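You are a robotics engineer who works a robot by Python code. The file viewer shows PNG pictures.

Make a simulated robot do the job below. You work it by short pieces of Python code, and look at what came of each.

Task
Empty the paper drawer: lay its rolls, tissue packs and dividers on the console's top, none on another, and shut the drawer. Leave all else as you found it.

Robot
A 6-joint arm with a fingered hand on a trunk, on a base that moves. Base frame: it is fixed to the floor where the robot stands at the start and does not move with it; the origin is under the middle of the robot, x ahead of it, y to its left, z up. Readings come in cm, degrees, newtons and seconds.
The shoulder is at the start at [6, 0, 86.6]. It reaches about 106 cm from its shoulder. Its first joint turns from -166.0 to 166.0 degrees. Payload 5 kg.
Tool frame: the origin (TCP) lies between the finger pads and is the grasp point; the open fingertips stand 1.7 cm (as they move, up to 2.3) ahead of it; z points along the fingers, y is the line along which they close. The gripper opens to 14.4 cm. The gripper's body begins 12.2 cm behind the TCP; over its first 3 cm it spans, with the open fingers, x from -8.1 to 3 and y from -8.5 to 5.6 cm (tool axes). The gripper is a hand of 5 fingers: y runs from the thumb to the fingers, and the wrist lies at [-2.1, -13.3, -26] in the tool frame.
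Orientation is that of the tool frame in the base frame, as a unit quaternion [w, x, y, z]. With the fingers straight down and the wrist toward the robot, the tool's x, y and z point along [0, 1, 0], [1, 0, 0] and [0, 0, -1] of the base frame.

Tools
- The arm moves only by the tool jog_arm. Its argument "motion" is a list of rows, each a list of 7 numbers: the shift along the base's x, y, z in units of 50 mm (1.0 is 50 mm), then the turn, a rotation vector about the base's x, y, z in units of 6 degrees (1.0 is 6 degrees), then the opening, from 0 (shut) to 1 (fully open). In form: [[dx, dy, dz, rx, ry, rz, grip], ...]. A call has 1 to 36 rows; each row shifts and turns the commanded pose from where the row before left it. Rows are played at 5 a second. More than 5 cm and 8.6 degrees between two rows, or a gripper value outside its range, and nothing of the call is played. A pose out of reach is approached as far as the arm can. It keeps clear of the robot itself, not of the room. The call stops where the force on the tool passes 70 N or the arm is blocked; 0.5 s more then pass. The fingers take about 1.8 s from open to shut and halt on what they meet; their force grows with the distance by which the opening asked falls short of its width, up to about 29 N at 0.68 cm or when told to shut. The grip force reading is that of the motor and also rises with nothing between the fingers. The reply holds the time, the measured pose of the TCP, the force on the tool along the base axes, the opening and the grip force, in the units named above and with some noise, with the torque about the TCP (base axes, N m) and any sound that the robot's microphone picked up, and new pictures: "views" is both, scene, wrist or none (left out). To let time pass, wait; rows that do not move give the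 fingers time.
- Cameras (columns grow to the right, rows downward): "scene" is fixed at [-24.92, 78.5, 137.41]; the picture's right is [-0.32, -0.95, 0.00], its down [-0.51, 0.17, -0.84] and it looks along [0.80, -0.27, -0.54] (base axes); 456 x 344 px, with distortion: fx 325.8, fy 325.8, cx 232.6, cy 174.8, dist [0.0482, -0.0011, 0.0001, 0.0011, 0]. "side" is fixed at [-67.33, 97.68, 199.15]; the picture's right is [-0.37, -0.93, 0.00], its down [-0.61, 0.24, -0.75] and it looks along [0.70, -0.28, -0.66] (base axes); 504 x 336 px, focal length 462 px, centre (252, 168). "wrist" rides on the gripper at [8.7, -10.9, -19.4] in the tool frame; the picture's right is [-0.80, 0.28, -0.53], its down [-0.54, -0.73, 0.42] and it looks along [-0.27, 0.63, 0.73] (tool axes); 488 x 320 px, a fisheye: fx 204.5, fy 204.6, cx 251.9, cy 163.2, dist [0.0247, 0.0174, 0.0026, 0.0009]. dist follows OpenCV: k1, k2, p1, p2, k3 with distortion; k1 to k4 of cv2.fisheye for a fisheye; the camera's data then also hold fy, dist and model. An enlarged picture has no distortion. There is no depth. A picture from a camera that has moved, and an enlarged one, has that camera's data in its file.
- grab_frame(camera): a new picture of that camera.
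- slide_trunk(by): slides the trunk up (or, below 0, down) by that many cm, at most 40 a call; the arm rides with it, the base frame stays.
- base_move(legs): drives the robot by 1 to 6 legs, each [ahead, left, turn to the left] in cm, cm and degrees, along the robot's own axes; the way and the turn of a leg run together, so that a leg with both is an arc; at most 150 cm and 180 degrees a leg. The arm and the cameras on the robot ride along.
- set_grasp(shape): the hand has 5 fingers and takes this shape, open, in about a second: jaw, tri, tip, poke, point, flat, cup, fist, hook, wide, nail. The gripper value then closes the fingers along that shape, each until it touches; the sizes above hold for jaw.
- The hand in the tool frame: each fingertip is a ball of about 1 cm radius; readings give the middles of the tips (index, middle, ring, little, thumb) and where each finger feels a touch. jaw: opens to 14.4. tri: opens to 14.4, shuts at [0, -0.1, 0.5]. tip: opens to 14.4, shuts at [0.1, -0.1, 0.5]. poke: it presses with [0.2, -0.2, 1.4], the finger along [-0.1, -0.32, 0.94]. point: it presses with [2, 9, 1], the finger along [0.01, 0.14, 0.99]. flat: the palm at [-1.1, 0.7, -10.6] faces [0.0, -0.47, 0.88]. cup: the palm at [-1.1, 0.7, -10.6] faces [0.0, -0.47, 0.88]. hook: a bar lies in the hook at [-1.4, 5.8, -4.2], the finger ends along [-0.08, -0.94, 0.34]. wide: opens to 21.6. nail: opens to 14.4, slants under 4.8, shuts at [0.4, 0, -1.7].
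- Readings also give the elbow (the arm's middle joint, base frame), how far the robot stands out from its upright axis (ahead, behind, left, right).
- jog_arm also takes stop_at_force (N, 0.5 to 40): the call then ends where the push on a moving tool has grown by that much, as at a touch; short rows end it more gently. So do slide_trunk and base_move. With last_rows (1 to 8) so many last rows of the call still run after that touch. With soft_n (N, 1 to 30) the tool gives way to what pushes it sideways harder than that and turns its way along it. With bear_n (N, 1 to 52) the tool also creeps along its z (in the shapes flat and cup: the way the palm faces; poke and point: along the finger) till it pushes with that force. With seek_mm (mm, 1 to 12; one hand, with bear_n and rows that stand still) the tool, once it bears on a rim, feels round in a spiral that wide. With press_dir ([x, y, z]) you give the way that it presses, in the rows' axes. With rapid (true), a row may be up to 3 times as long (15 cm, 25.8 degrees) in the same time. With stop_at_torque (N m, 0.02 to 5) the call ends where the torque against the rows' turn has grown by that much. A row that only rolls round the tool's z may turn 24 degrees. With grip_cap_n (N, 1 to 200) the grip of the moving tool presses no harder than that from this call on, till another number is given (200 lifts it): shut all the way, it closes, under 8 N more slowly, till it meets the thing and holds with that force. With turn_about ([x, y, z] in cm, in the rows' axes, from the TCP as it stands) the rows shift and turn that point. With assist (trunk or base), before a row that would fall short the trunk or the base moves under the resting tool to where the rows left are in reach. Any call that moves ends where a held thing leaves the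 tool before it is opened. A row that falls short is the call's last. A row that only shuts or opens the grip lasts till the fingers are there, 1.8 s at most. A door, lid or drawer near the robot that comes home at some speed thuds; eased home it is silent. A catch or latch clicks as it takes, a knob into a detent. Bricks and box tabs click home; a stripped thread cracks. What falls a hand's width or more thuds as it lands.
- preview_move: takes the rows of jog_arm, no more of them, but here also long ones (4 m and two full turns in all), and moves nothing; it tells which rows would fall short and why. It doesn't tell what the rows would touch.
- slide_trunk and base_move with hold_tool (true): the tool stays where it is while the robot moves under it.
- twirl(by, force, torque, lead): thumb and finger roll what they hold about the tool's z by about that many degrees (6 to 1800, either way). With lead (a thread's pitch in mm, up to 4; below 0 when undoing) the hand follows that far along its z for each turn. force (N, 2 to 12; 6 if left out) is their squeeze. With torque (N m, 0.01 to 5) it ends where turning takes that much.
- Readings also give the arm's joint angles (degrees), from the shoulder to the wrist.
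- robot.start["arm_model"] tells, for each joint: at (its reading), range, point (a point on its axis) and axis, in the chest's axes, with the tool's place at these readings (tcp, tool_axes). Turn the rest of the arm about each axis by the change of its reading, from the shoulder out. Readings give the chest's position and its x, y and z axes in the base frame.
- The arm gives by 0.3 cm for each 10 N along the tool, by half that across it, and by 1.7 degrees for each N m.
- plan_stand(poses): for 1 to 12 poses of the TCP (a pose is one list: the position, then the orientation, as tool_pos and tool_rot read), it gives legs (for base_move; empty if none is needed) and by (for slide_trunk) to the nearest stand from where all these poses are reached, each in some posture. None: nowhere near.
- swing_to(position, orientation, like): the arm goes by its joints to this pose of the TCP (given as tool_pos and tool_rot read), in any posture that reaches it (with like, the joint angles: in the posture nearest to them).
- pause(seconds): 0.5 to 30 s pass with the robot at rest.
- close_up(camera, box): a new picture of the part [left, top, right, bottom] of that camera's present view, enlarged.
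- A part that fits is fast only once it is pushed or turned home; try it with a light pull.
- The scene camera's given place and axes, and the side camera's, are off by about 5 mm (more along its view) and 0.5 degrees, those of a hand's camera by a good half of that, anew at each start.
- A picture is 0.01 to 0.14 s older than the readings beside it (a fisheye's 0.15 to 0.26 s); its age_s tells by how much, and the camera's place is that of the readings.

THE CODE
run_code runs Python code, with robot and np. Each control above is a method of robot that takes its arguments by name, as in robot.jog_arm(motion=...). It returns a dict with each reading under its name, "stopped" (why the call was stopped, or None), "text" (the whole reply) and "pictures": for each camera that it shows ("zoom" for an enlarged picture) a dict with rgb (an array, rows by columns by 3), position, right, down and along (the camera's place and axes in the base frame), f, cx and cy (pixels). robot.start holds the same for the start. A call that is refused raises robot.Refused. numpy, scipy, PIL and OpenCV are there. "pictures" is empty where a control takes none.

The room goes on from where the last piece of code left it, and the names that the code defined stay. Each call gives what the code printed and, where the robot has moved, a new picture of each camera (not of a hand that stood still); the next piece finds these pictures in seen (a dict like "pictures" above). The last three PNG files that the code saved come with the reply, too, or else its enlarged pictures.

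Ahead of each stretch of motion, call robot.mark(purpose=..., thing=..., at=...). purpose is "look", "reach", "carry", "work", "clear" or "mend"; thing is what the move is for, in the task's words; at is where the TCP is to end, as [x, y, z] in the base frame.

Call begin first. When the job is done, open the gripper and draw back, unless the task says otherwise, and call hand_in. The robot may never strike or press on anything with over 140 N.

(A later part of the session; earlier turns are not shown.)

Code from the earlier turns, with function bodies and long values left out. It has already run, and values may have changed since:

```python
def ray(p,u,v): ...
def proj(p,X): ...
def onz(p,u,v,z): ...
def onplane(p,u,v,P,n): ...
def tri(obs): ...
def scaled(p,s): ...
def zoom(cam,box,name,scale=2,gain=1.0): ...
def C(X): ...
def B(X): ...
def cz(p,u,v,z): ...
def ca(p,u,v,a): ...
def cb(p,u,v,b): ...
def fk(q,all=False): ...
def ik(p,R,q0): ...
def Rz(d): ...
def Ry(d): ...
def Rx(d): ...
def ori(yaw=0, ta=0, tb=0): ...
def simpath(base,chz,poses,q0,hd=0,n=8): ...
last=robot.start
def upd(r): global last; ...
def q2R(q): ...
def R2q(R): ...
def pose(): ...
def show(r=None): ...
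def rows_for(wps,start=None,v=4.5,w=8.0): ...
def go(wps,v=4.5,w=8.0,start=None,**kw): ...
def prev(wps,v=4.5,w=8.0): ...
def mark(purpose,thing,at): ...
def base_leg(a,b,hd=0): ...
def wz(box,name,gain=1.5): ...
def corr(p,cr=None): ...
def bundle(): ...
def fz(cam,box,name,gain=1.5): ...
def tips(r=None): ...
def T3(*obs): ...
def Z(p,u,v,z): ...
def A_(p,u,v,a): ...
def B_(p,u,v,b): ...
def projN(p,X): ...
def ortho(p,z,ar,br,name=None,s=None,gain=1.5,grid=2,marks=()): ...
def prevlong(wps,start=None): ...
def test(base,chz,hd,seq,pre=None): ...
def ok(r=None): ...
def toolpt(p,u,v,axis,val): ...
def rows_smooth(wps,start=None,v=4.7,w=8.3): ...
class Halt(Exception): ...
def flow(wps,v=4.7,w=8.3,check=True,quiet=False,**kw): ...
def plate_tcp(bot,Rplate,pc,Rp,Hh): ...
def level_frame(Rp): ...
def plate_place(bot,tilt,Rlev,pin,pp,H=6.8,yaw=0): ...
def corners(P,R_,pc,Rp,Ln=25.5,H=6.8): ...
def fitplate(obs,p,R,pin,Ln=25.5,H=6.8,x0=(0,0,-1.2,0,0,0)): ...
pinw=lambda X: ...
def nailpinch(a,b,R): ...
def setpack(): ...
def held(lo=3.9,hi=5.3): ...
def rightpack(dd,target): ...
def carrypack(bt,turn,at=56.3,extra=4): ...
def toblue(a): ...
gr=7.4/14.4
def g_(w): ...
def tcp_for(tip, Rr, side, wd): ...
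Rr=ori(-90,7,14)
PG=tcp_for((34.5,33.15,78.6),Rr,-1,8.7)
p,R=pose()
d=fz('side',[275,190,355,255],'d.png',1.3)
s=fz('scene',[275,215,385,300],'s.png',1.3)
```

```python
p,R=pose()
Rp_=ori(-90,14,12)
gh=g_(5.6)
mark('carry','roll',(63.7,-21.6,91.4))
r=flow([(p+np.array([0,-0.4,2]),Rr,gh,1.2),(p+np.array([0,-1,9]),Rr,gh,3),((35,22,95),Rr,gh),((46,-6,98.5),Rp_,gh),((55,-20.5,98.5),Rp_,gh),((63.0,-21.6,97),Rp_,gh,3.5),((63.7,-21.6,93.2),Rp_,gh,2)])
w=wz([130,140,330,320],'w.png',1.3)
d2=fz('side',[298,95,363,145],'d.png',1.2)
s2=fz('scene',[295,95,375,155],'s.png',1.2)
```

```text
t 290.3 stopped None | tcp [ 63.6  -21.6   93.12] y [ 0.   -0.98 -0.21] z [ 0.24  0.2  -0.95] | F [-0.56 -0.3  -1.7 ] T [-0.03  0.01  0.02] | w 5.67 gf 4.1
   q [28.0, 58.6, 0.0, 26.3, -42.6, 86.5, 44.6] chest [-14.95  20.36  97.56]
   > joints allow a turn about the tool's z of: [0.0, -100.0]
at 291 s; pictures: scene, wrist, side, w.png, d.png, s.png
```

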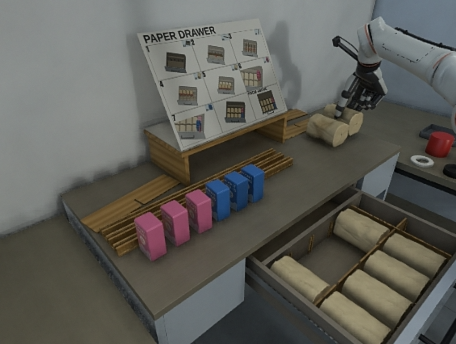

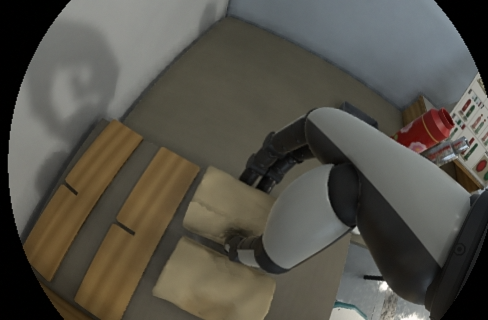

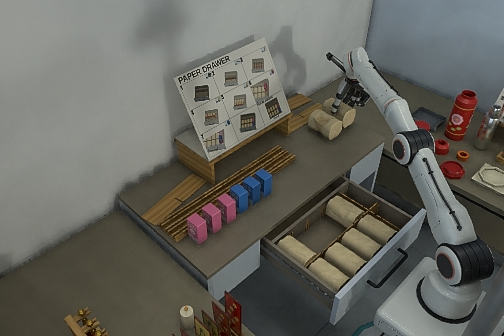

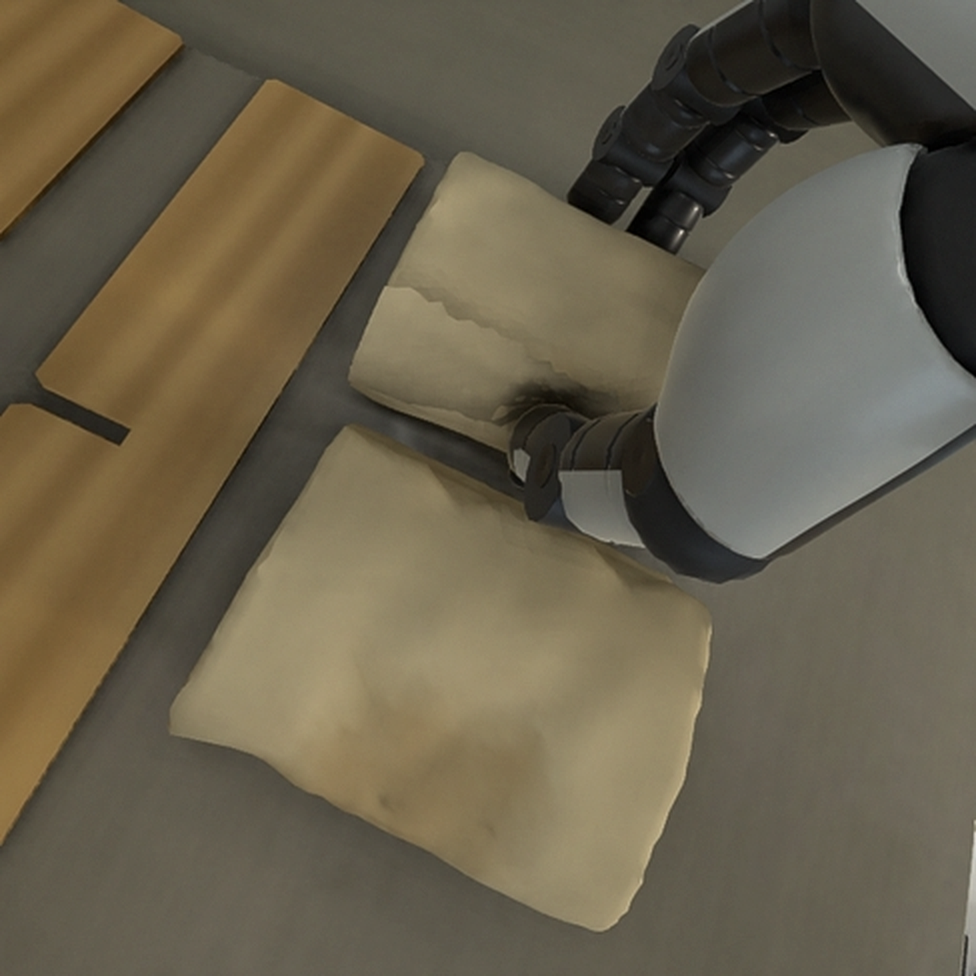

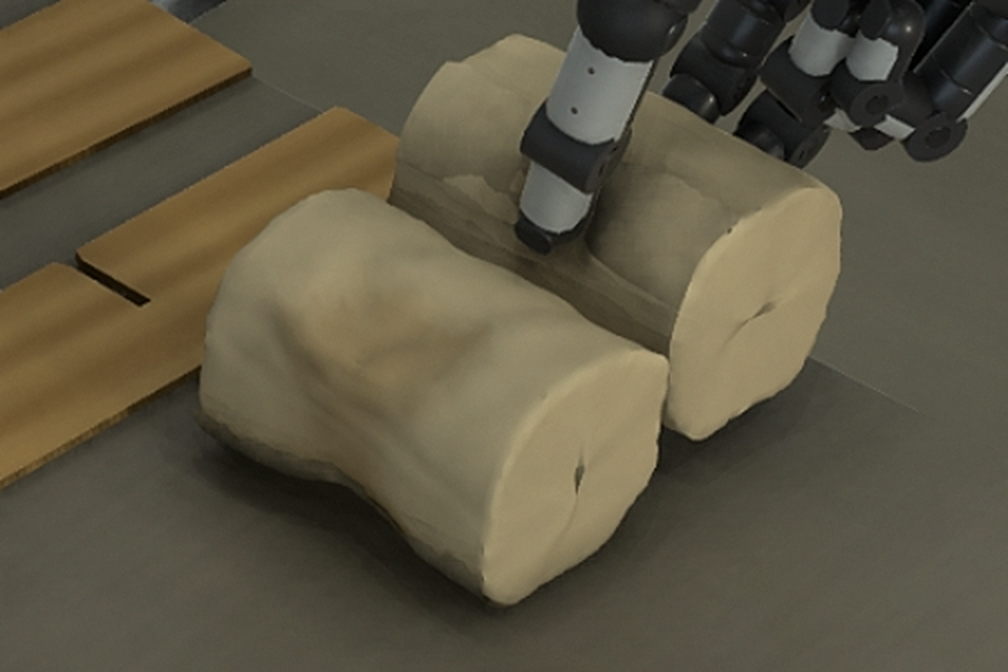

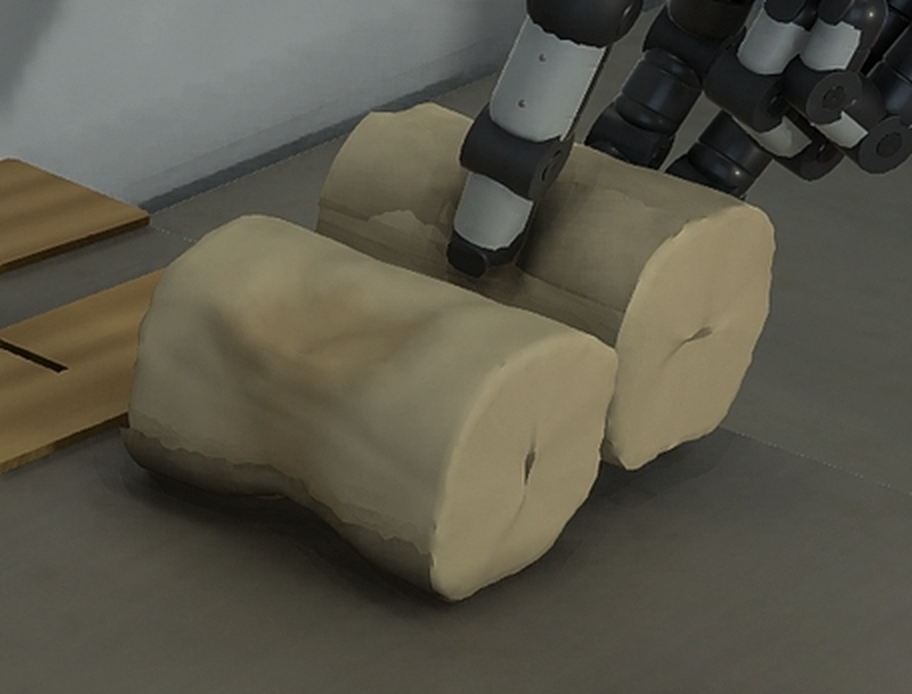

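```python
print(T3((s2,700,333),(d2,765,310)))
print(T3((s2,628,469),(d2,696,438)))
print(T3((s2,720,425),(d2,786,382)))
print(T3((s2,430,102),(d2,518,34)))
print(T3((s2,372,112),(d2,447,62),(w,385,287)))
print(Z(d2,920,412,86),Z(s2,910,492,86),Z(d2,820,360,86),Z(s2,730,430,86))
```

```text
(array([ 57.78, -20.74,  91.11]), [0.05, 0.05])
(array([ 58.25, -18.89,  87.03]), [0.0, 0.0])
(array([ 57.39, -22.26,  87.8 ]), [0.08, 0.08])
(array([ 69.4 , -22.96,  94.63]), [0.09, 0.09])
(array([ 69.26, -19.24,  95.31]), [0.02, 0.03, 0.02])
[ 54.92 -26.13  86.  ] [ 52.61 -25.98  86.  ] [ 58.73 -26.21  86.  ] [ 58.68 -25.89  86.  ]
at 291 s; pictures: none, as the robot has not moved
```

```python
mark('carry','roll',(63.7,-21.7,91.3))
r=go([((63.7,-21.7,91.25),Rp_,gh,0.5)],stop_at_force=3)
p,R=pose()
mark('clear','roll',p+np.array([-1.5,-1.0,7]))
r=go([(p,Rp_,g_(6.4)),(p+np.array([0,-0.05,0]),Rp_,g_(7.1)),(p+np.array([0,-0.1,0]),Rp_,g_(7.8)),(p+np.array([0,-0.2,0.1]),Rp_,g_(8.4)),(p+np.array([0,-0.25,0.4]),Rp_,g_(8.6)),(p+np.array([-0.2,-0.5,2]),Rp_,g_(8.8),0.8),(p+np.array([-1.5,-1.0,7]),Rp_,g_(8.8),2.5)])
w=wz([130,140,330,320],'w.png',1.3)
d2=fz('side',[298,95,363,145],'d.png',1.2)
s2=fz('scene',[295,95,375,155],'s.png',1.2)
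```

```text
t 291.9 stopped None | tcp [ 63.62 -21.79  91.48] y [ 0.   -0.98 -0.2 ] z [ 0.24  0.2  -0.95] | F [ 0.28 -0.12  1.3 ] T [-0.01  0.01 -0.05] | w 5.69 gf 3.8
   q [27.9, 58.0, 0.0, 29.8, -42.1, 83.4, 46.8] chest [-14.97  20.36  97.56]
   > joints allow a turn about the tool's z of: [0.0, -100.0]
t 295.2 stopped None | tcp [ 62.31 -22.61  97.42] y [ 0.   -0.98 -0.21] z [ 0.24  0.2  -0.95] | F [-0.07 -0.41 -0.4 ] T [ 0.01 -0.01  0.01] | w 8.67 gf 0.1
   q [29.1, 62.3, 0.0, 13.5, -46.0, 97.3, 36.7] chest [-15.09  20.31  97.72]
   > out of reach, approached as far as the arm can: row 11 (row 11: the arm is stretched; short by 0.9 cm and 0.0 degrees)
   > joints allow a turn about the tool's z of: [0.0, 0.0]
at 295 s; pictures: scene, wrist, side, w.png, d.png, s.png
```

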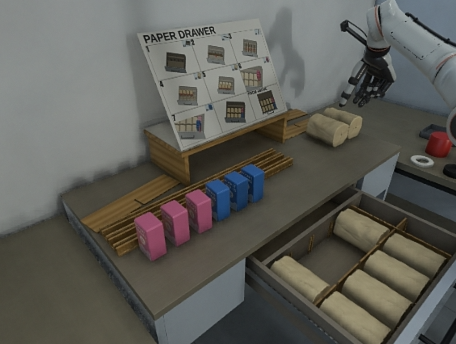

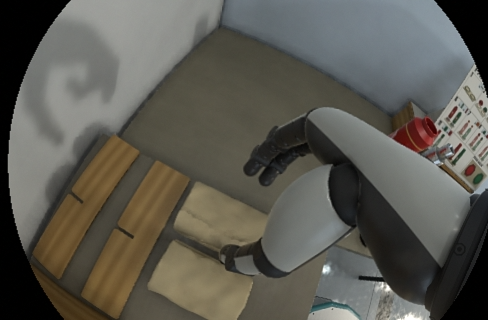

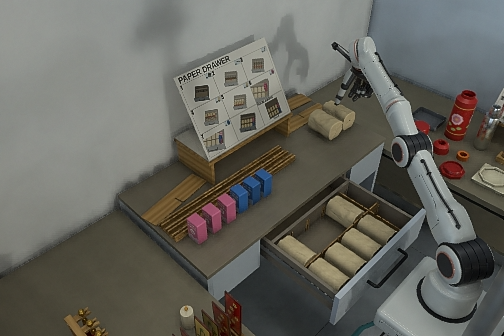

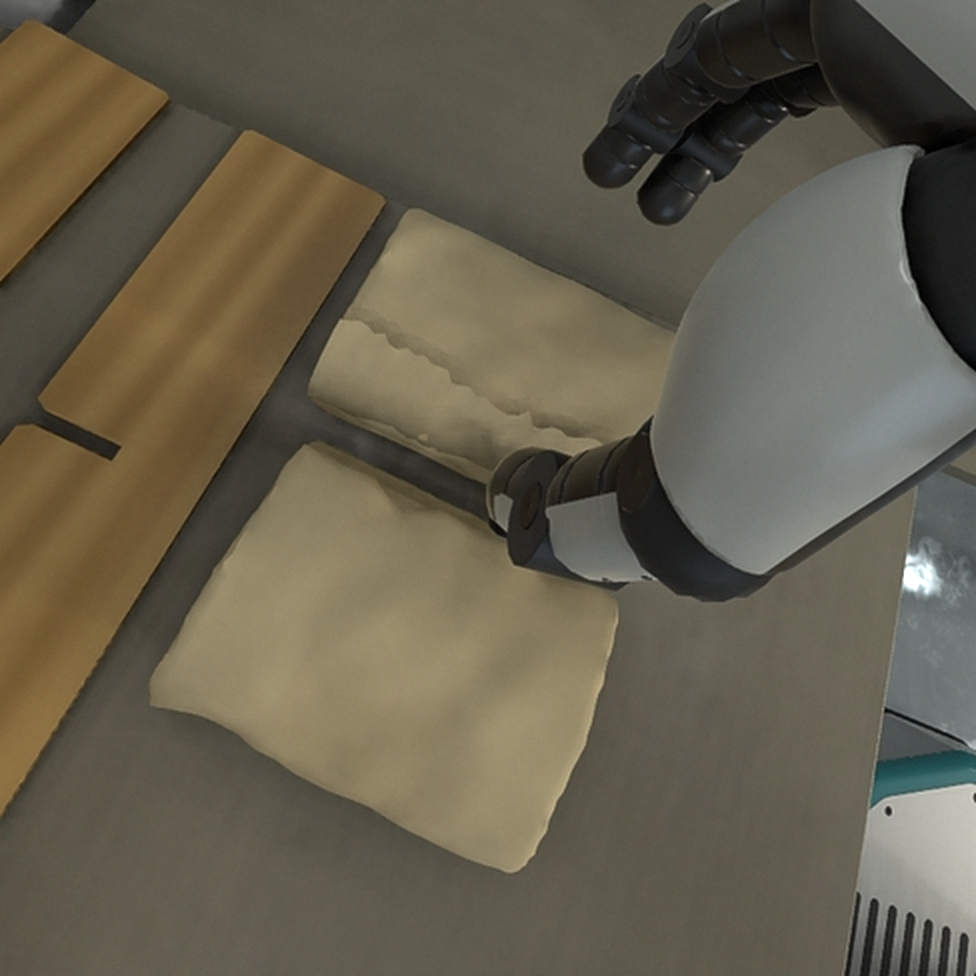

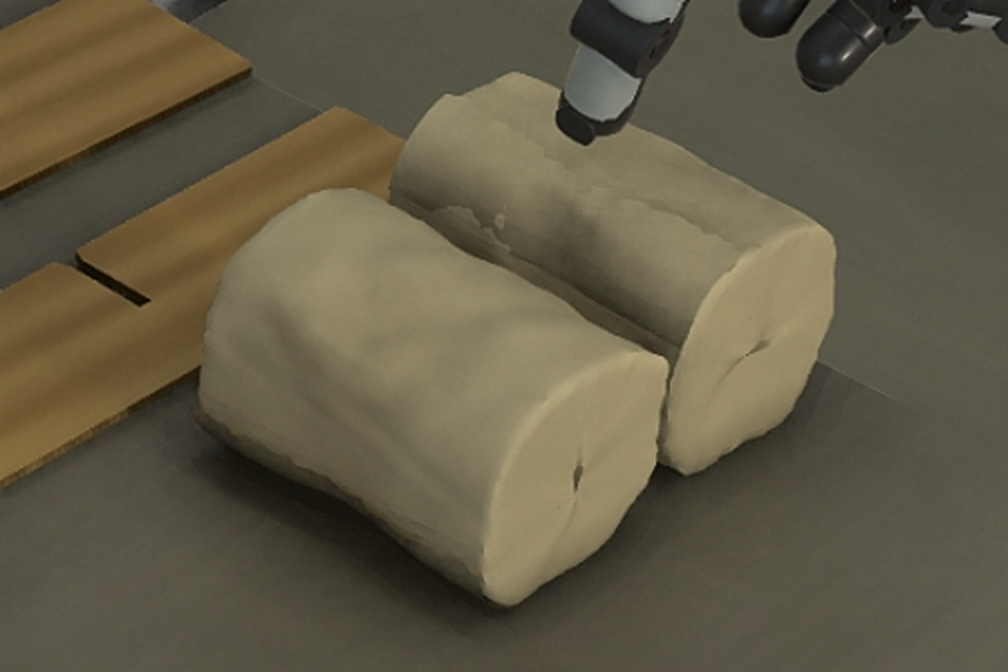

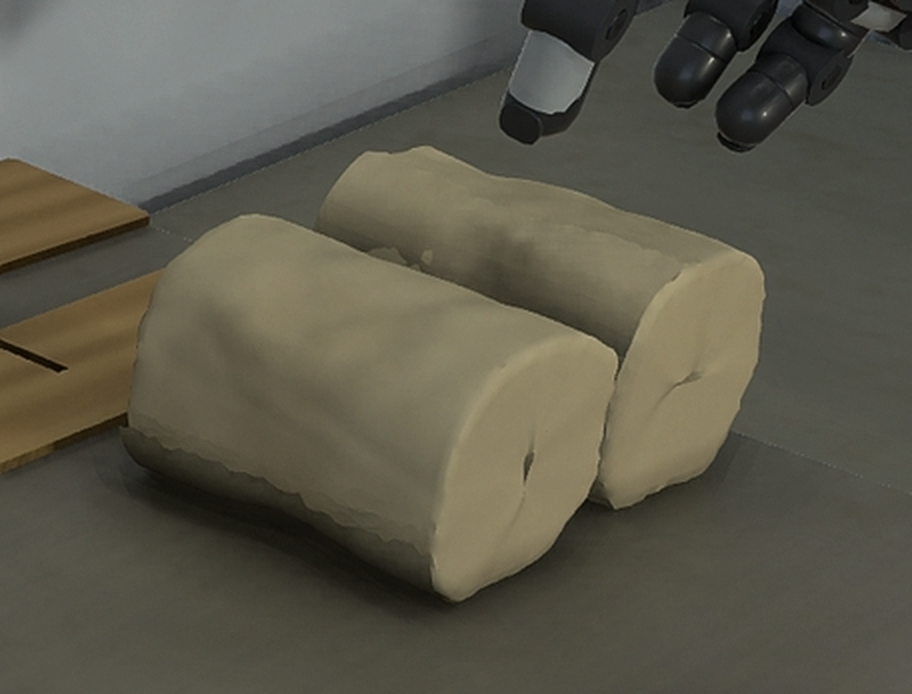

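```python
Rr=ori(-90,4,18)
PG=tcp_for((34.5,40.55,78.7),Rr,-1,7.5); print(PG)
mark('reach','roll',PG)
r=flow([((56,-17,99.5),ori(-90,12,12),g_(8.6)),((41,22,96),Rr,g_(7.6)),(PG+np.array([0,0,9]),Rr,g_(7.6)),(PG+np.array([0,0.2,3.0]),Rr,g_(7.6),3)])
w=wz([130,140,330,320],'w.png',1.3)
d=fz('side',[265,205,345,270],'d.png',1.3)
s=fz('scene',[255,225,365,310],'s.png',1.3)
for t in tips(): print(np.round(C(t),1))
```

```text
[34.47 35.83 77.69]
t 300.2 stopped None | tcp [34.5  36.18 80.75] y [ 0.   -0.95 -0.3 ] z [ 0.08  0.3  -0.95] | F [ 0.66 -0.5   1.  ] T [ 0.02  0.03 -0.01] | w 7.53 gf 0.0
   q [-27.4, 9.7, 0.0, 118.7, -41.1, 69.6, 112.6] chest [-15.17  20.57  97.58]
   > joints allow a turn about the tool's z of: [130.0, -70.0]
[35.8 31.8 78.8]
[33.3 31.8 78.6]
[30.4 34.9 88.2]
[28.7 34.8 89.1]
[34.5 41.  81.9]
at 300 s; pictures: scene, wrist, side, w.png, d.png, s.png
```

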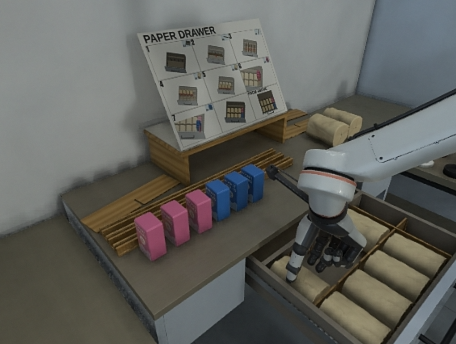

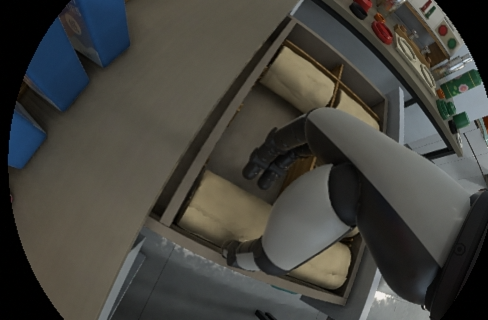

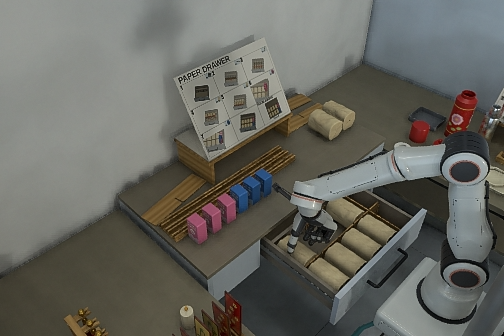

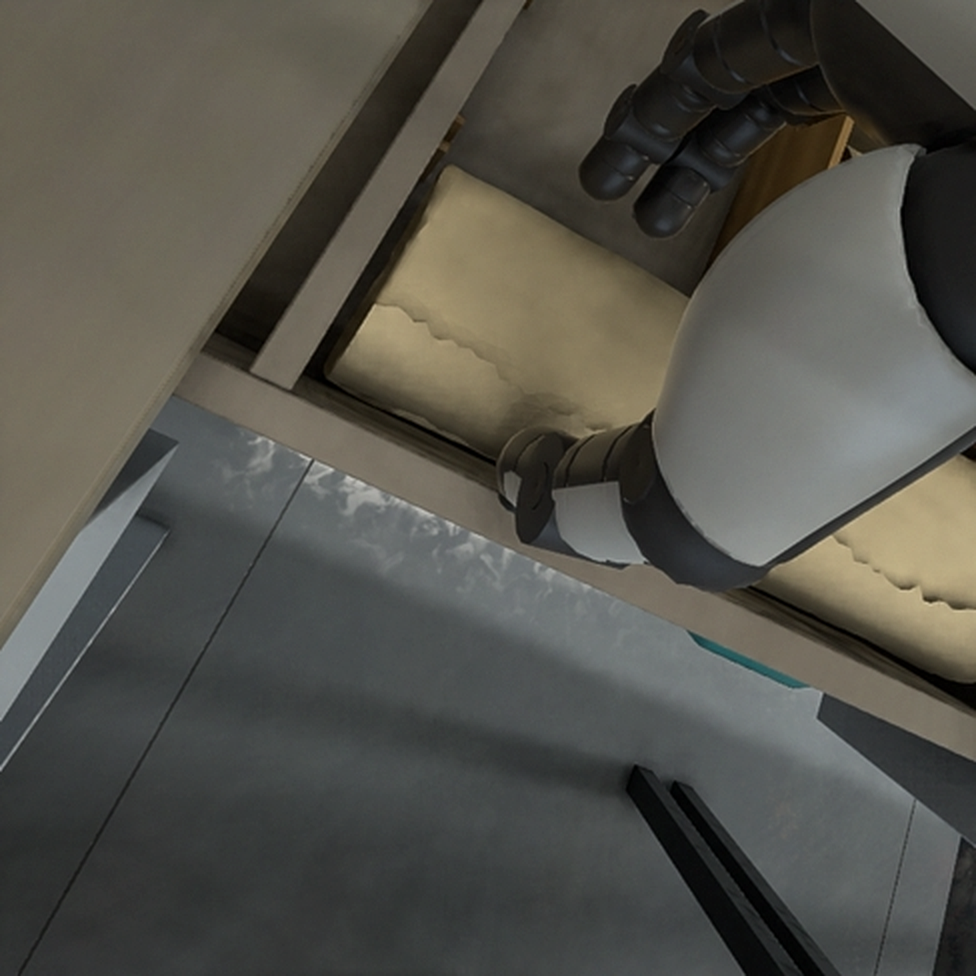

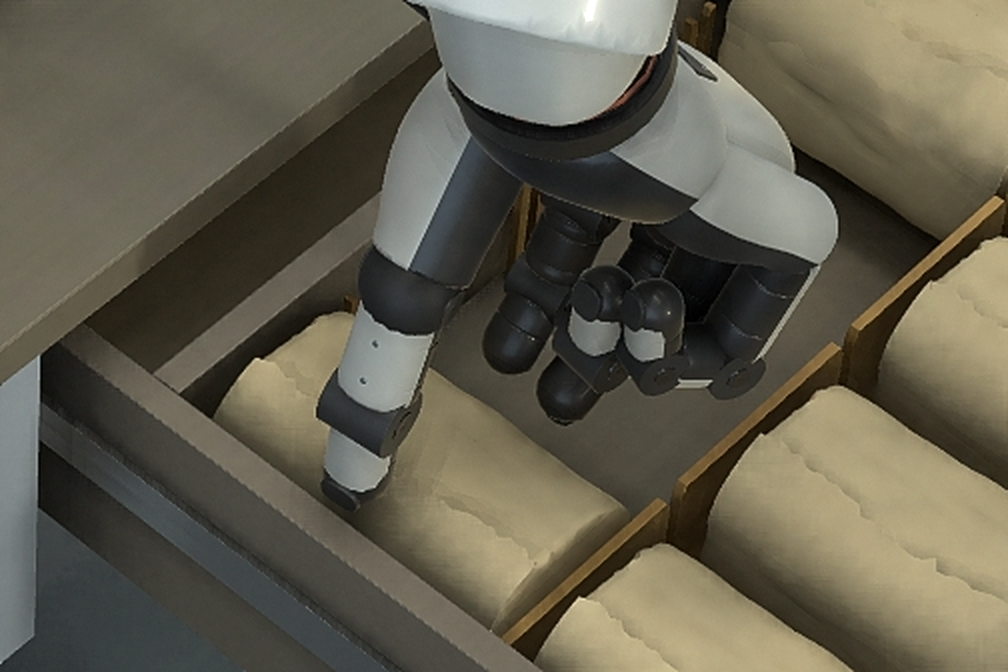

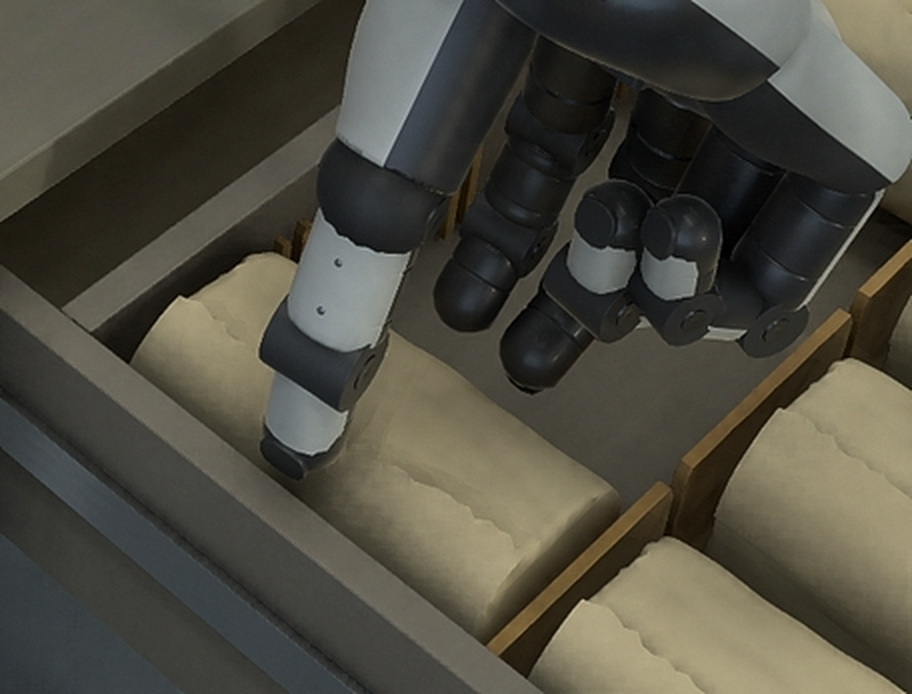

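```python
wl=[Z(w,295,388,80.4),Z(w,470,474,80.4),Z(w,900,670,80.4)]; print(wl)
bw=np.mean([x[1] for x in wl])
assert 41.6<bw<42.6
PG=tcp_for((34.5,bw-1.6,78.7),Rr,-1,7.5); print(PG)
mark('reach','roll',PG)
r=go([(PG+np.array([0,0.1,2.0]),Rr,g_(7.6),0.6),(PG,Rr,g_(7.6),0.5)],stop_at_force=7)
p,R=pose()
if abs(p[2]-PG[2])<0.6:
    r=go([(p,Rr,gh),(p,Rr,gh),(p,Rr,gh)],grip_cap_n=4)
print([l for l in last['text'].split('\n') if 'touch' in l or 'fingertips' in l])
w=wz([130,140,330,320],'w.png',1.3)
d=fz('side',[265,205,345,270],'d.png',1.3)
s=fz('scene',[255,225,365,310],'s.png',1.3)
```

```text
[array([40.91, 41.73, 80.4 ]), array([35.72, 41.78, 80.4 ]), array([20.21, 41.54, 80.4 ])]
[34.47 35.36 77.69]
t 302.3 stopped None | tcp [34.52 35.35 77.91] y [ 0.   -0.95 -0.32] z [ 0.07  0.32 -0.95] | F [-0.09  0.8   3.8 ] T [ 0.25 -0.01 -0.03] | w 7.73 gf 0.1
   q [-26.0, 11.9, 0.0, 120.5, -39.8, 64.3, 114.5] chest [-15.2   20.57  97.59]
   > joints allow a turn about the tool's z of: [140.0, -60.0]
t 303.4 stopped None | tcp [34.4  35.29 77.71] y [-0.01 -0.95 -0.3 ] z [ 0.07  0.3  -0.95] | F [-0.33  1.01  4.1 ] T [0.17 0.01 0.01] | w 6.63 gf 3.5
   q [-26.4, 12.5, 0.0, 120.0, -40.6, 65.6, 115.0] chest [-15.18  20.57  97.58]
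   > mean force: [-0.25, 1.6, 3.88]
   > joints allow a turn about the tool's z of: [140.0, -70.0]
['fingertips: [[1.15, 3.86, 0.62], [-1.24, 3.85, 0.49], [-3.54, -1.04, -7.89], [-5.03, -1.18, -8.75], [0.0, -5.05, 0.39]]']
at 305 s; pictures: scene, wrist, side, w.png, d.png, s.png
```

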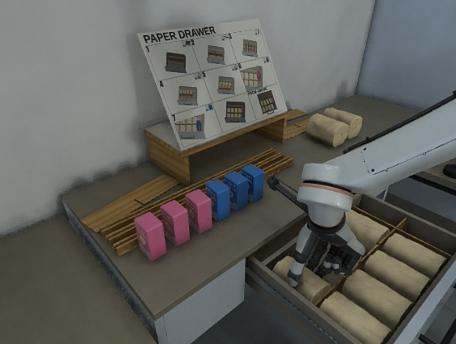

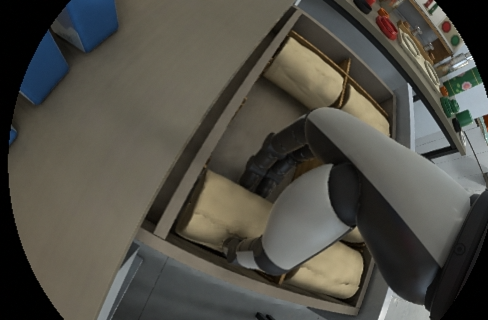

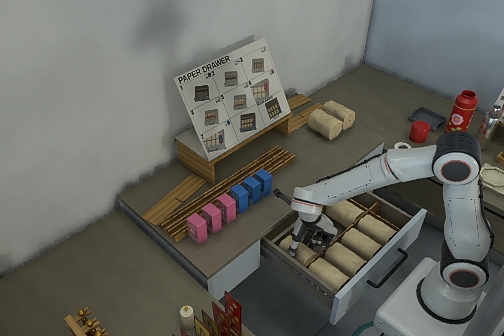

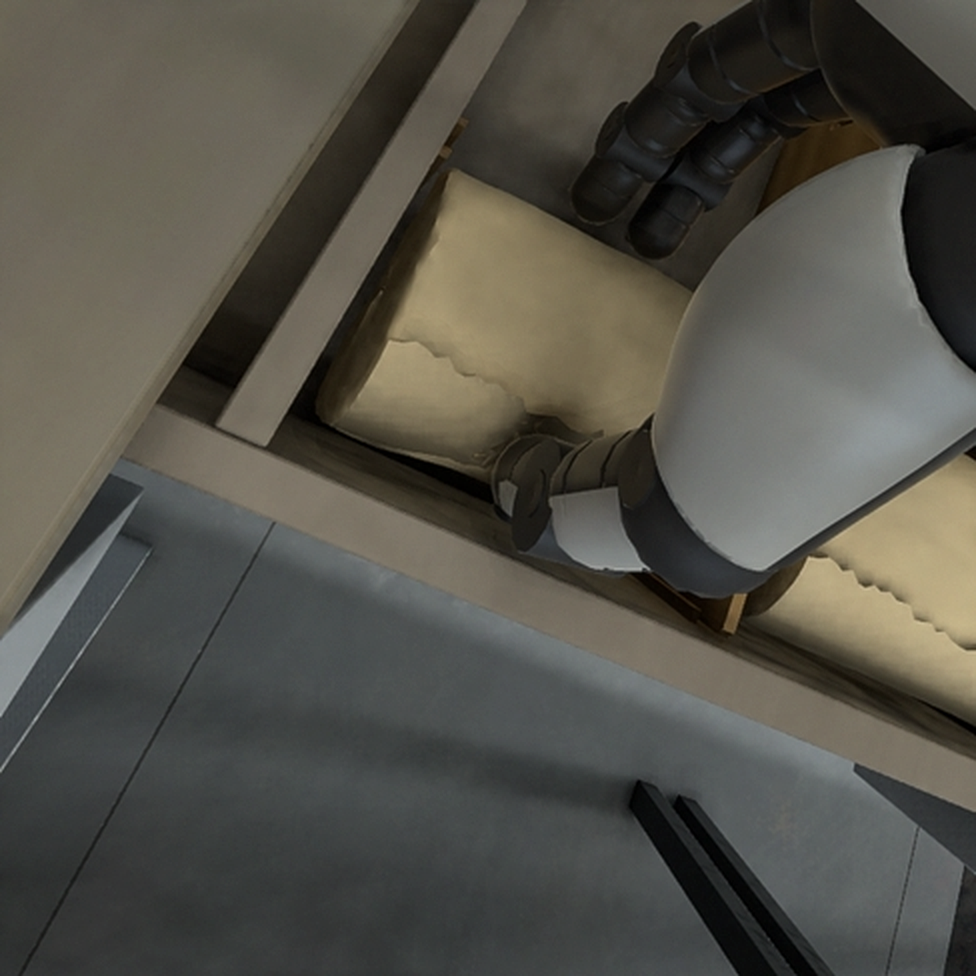

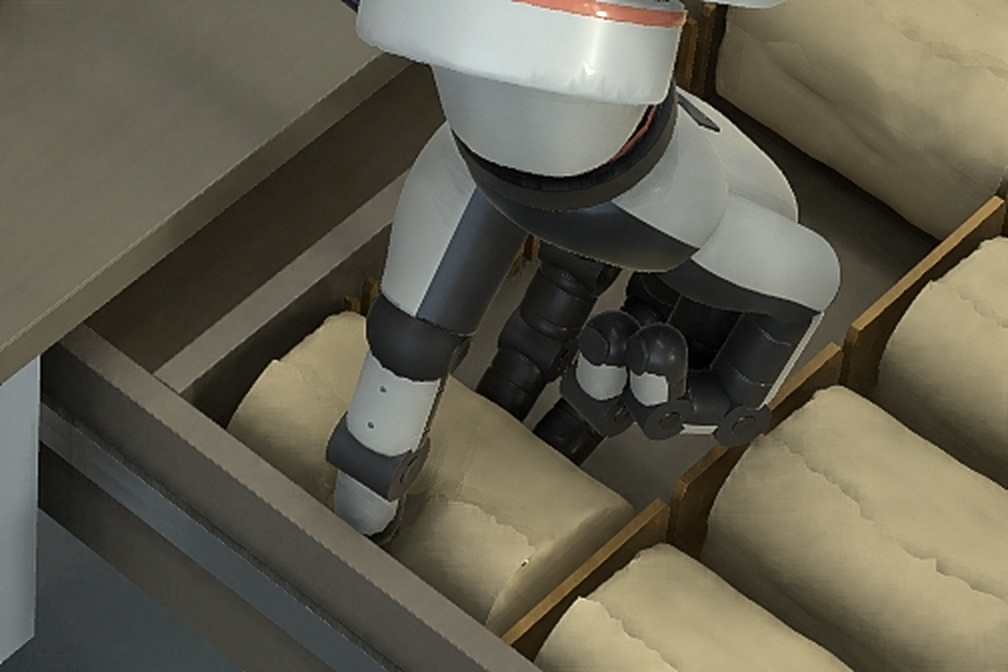

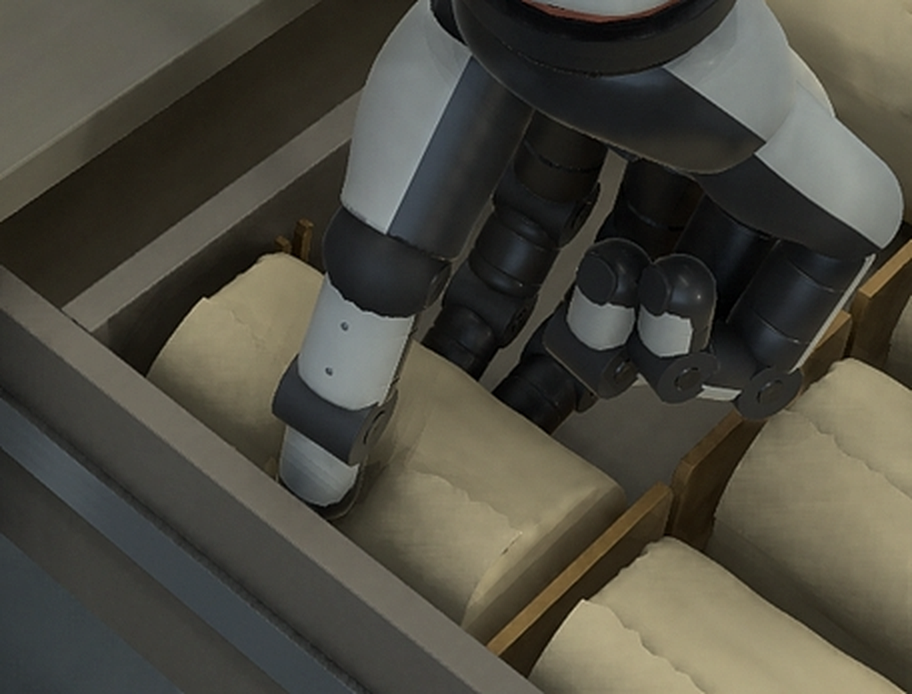

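```python
p,R=pose()
gh=g_(5.3)
mark('reach','roll',p+np.array([0,1.1,0.1]))
r=go([(p+np.array([0,1.1,0.1]),Rr,gh,0.4),(p+np.array([0,1.1,0.1]),Rr,gh)],grip_cap_n=4.5)
print([l for l in last['text'].split('\n') if 'touch' in l or 'fingertips' in l])
p,R=pose()
mark('carry','roll',(63.7,1.5,91.4))
r=flow([(p+np.array([0,-0.4,1.6]),Rr,gh,0.8),(p+np.array([0,-1.2,5]),Rr,gh,2)])
print([l for l in last['text'].split('\n') if 'touch' in l or 'fingertips' in l])
w=wz([130,140,330,320],'w.png',1.3)
d=fz('side',[265,195,345,260],'d.png',1.3)
s=fz('scene',[255,215,365,300],'s.png',1.3)
```

```text
t 306.0 stopped None | tcp [34.39 36.27 77.9 ] y [ 0.   -0.95 -0.3 ] z [ 0.07  0.3  -0.95] | F [-0.34 -1.81  4.7 ] T [0.   0.   0.01] | w 5.14 gf 1.6
   q [-27.4, 13.0, 0.0, 119.2, -40.3, 65.9, 115.1] chest [-15.19  20.55  97.58]
   > joints allow a turn about the tool's z of: [140.0, -60.0]
['fingertips: [[1.14, 3.15, 0.67], [-1.25, 3.28, 0.51], [-3.61, -0.88, -8.74], [-5.15, -1.01, -9.6], [0.02, -4.22, 0.55]]']
t 307.8 stopped stopped in row 7: the held thing left the tool; the commanded pose is now the measured one | tcp [34.57 35.55 80.98] y [ 0.   -0.95 -0.31] z [ 0.07  0.31 -0.95] | F [ 0.05 -0.13 -0.1 ] T [-0.01 -0.03  0.01] | w 5.09 gf 0.0
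   q [-26.4, 9.2, 0.0, 118.8, -40.7, 69.8, 111.2] chest [-15.17  20.57  97.58]
   > joints allow a turn about the tool's z of: [130.0, -70.0]
   > stopped in row 7: the held thing left the tool; the commanded pose is now the measured one
Traceback (most recent call last):
  File "code103", line 8, in <module>
    r=flow([(p+np.array([0,-0.4,1.6]),Rr,gh,0.8),(p+np.array([0,-1.2,5]),Rr,gh,2)])
  File "code39", line 29, in flow
    if not ok(r): show(r); raise Halt('stopped')
                           ^^^^^^^^^^^^^^^^^^^^^
Halt: stopped
at 308 s; pictures: scene, wrist, side
```

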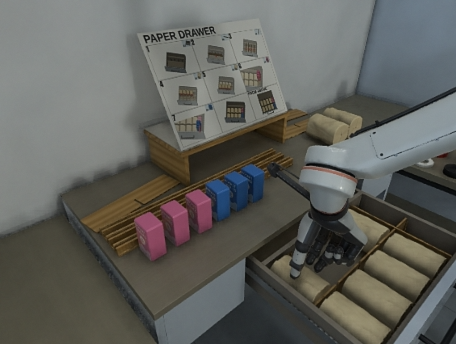

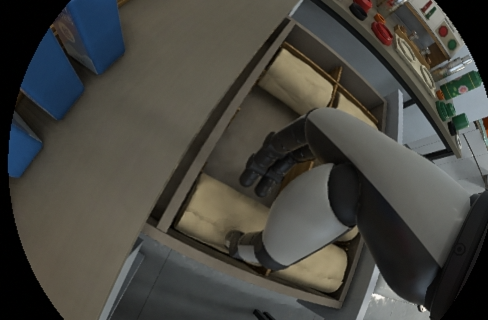

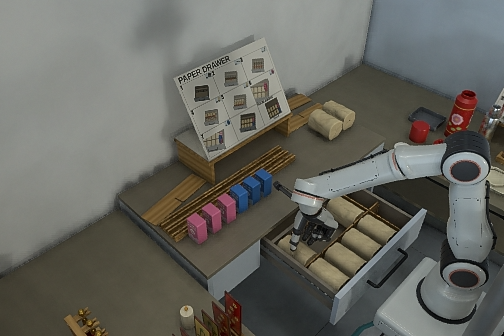

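```python
w=wz([130,140,330,320],'w.png',1.3)
d=fz('side',[265,205,345,270],'d.png',1.3)
s=fz('scene',[255,225,365,310],'s.png',1.3)
for t in tips(): print(np.round(C(t),1))
```

```text
[35.8 32.3 79.3]
[33.4 32.3 79.2]
[30.5 34.2 88.6]
[28.7 34.  89.3]
[34.7 39.2 81.8]
at 308 s; pictures: w.png, d.png, s.png
```

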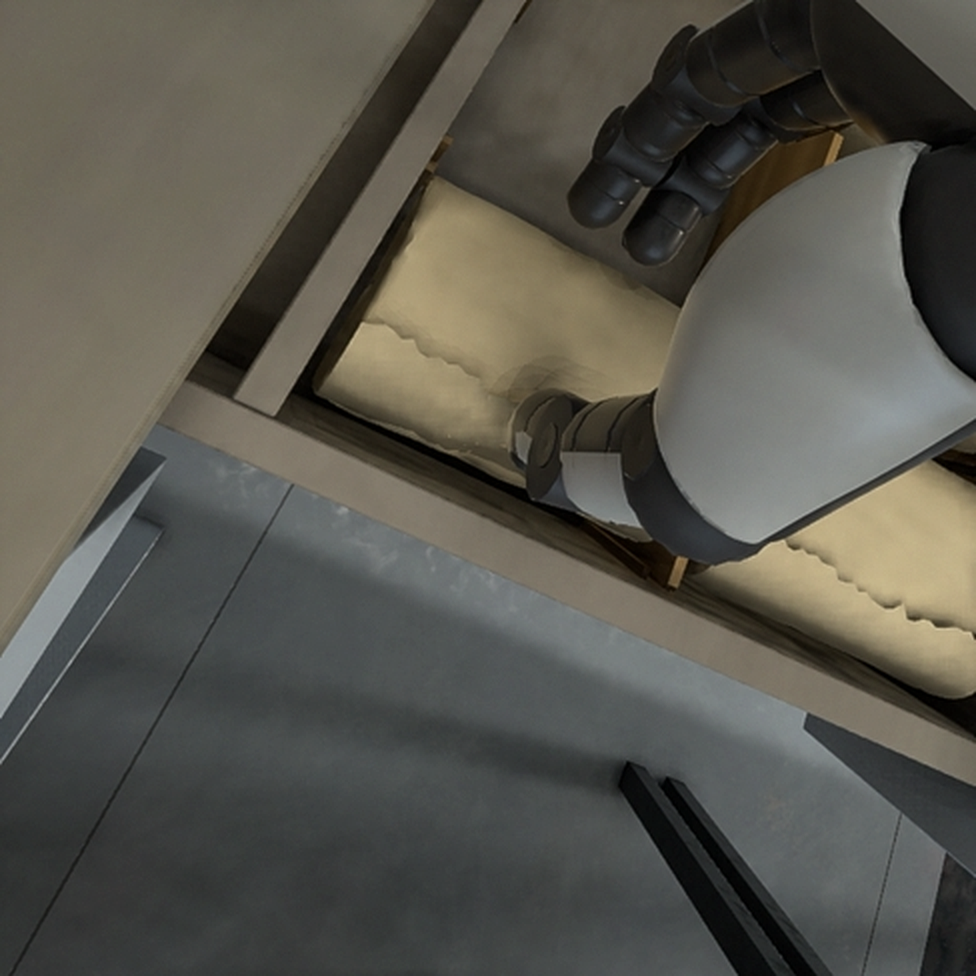

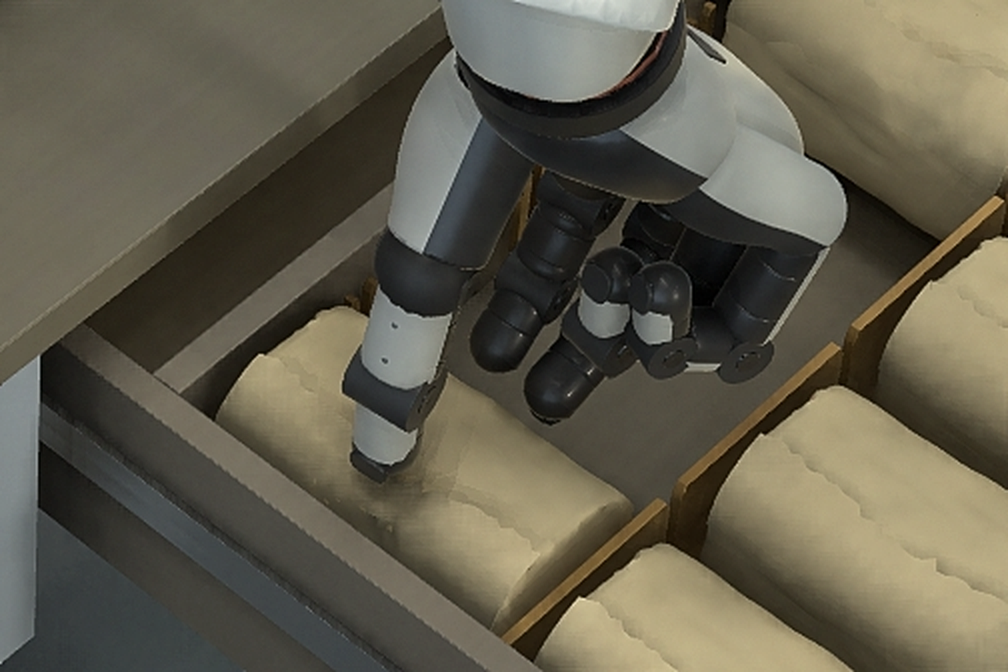

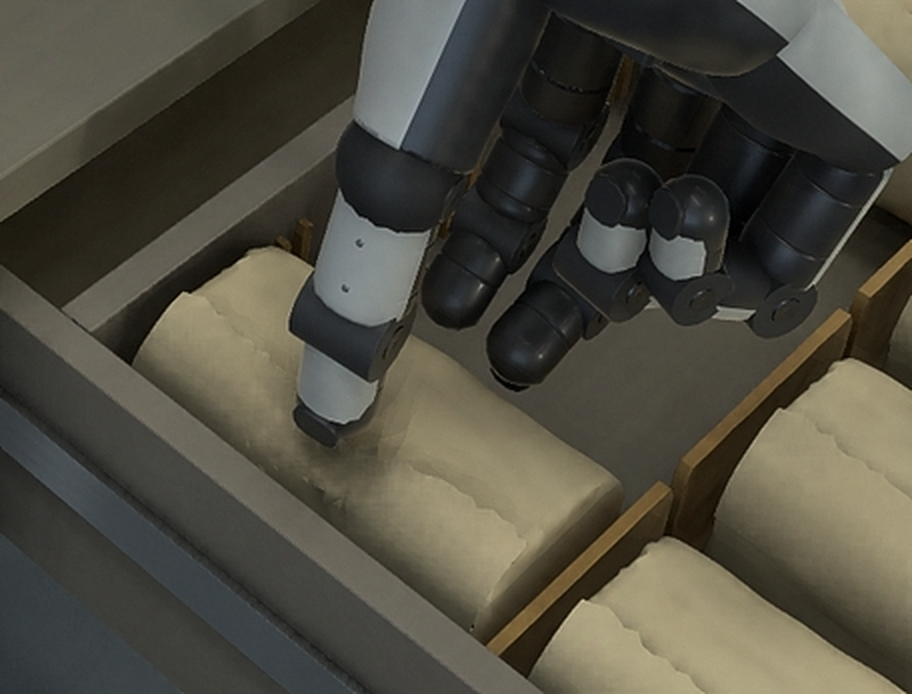

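```python
Rr=ori(-90,-2,30)
PG=tcp_for((34.7,40.3,79.15),Rr,-1,7.8); print(PG)
mark('mend','roll',PG)
r=go([(PG+np.array([0,-0.1,2.3]),Rr,g_(7.9),0.6),(PG,Rr,g_(7.9),0.55)],stop_at_force=7)
for t in tips(): print(np.round(C(t),1))
p,R=pose()
gh=g_(4.7)
if abs(p[2]-PG[2])<0.6:
    pq=p-Rr[:,1]*0.6
    r=go([(pq,Rr,gh,0.25),(pq,Rr,gh),(pq,Rr,gh)],grip_cap_n=5)
print([l for l in last['text'].split('\n') if 'touch' in l or 'fingertips' in l])
w=wz([130,140,330,320],'w.png',1.3)
d=fz('side',[265,205,345,270],'d.png',1.3)
s=fz('scene',[255,225,365,310],'s.png',1.3)
```

```text
[34.72 35.76 77.11]
t 310.0 stopped None | tcp [34.53 35.94 77.29] y [-0.   -0.86 -0.5 ] z [-0.03  0.5  -0.86] | F [-0.7   0.41  1.  ] T [ 0.09 -0.   -0.01] | w 7.92 gf 0.1
   q [-17.9, 12.8, 0.0, 119.5, -23.9, 60.2, 95.9] chest [-15.18  20.55  97.59]
   > joints allow a turn about the tool's z of: [160.0, -50.0]
[35.6 32.  74.3]
[33.3 31.9 74.3]
[31.3 32.8 84.7]
[29.6 32.4 85.6]
[34.5 40.6 79.6]
t 311.5 stopped None | tcp [34.53 36.36 77.44] y [ 0.   -0.87 -0.5 ] z [-0.04  0.5  -0.87] | F [ 0.03 -0.45  2.  ] T [ 0.03 -0.01 -0.01] | w 5.45 gf 4.9
   q [-18.7, 12.9, 0.0, 118.9, -24.3, 61.2, 96.1] chest [-15.17  20.55  97.58]
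   > mean force: [0.83, -0.46, 1.16]
   > joints allow a turn about the tool's z of: [150.0, -50.0]
['fingertips: [[1.27, 3.41, 0.58], [-1.18, 3.53, 0.58], [-3.5, -0.89, -8.78], [-5.09, -1.06, -9.59], [-0.01, -4.21, 0.42]]']
at 313 s; pictures: scene, wrist, side, w.png, d.png, s.png
```

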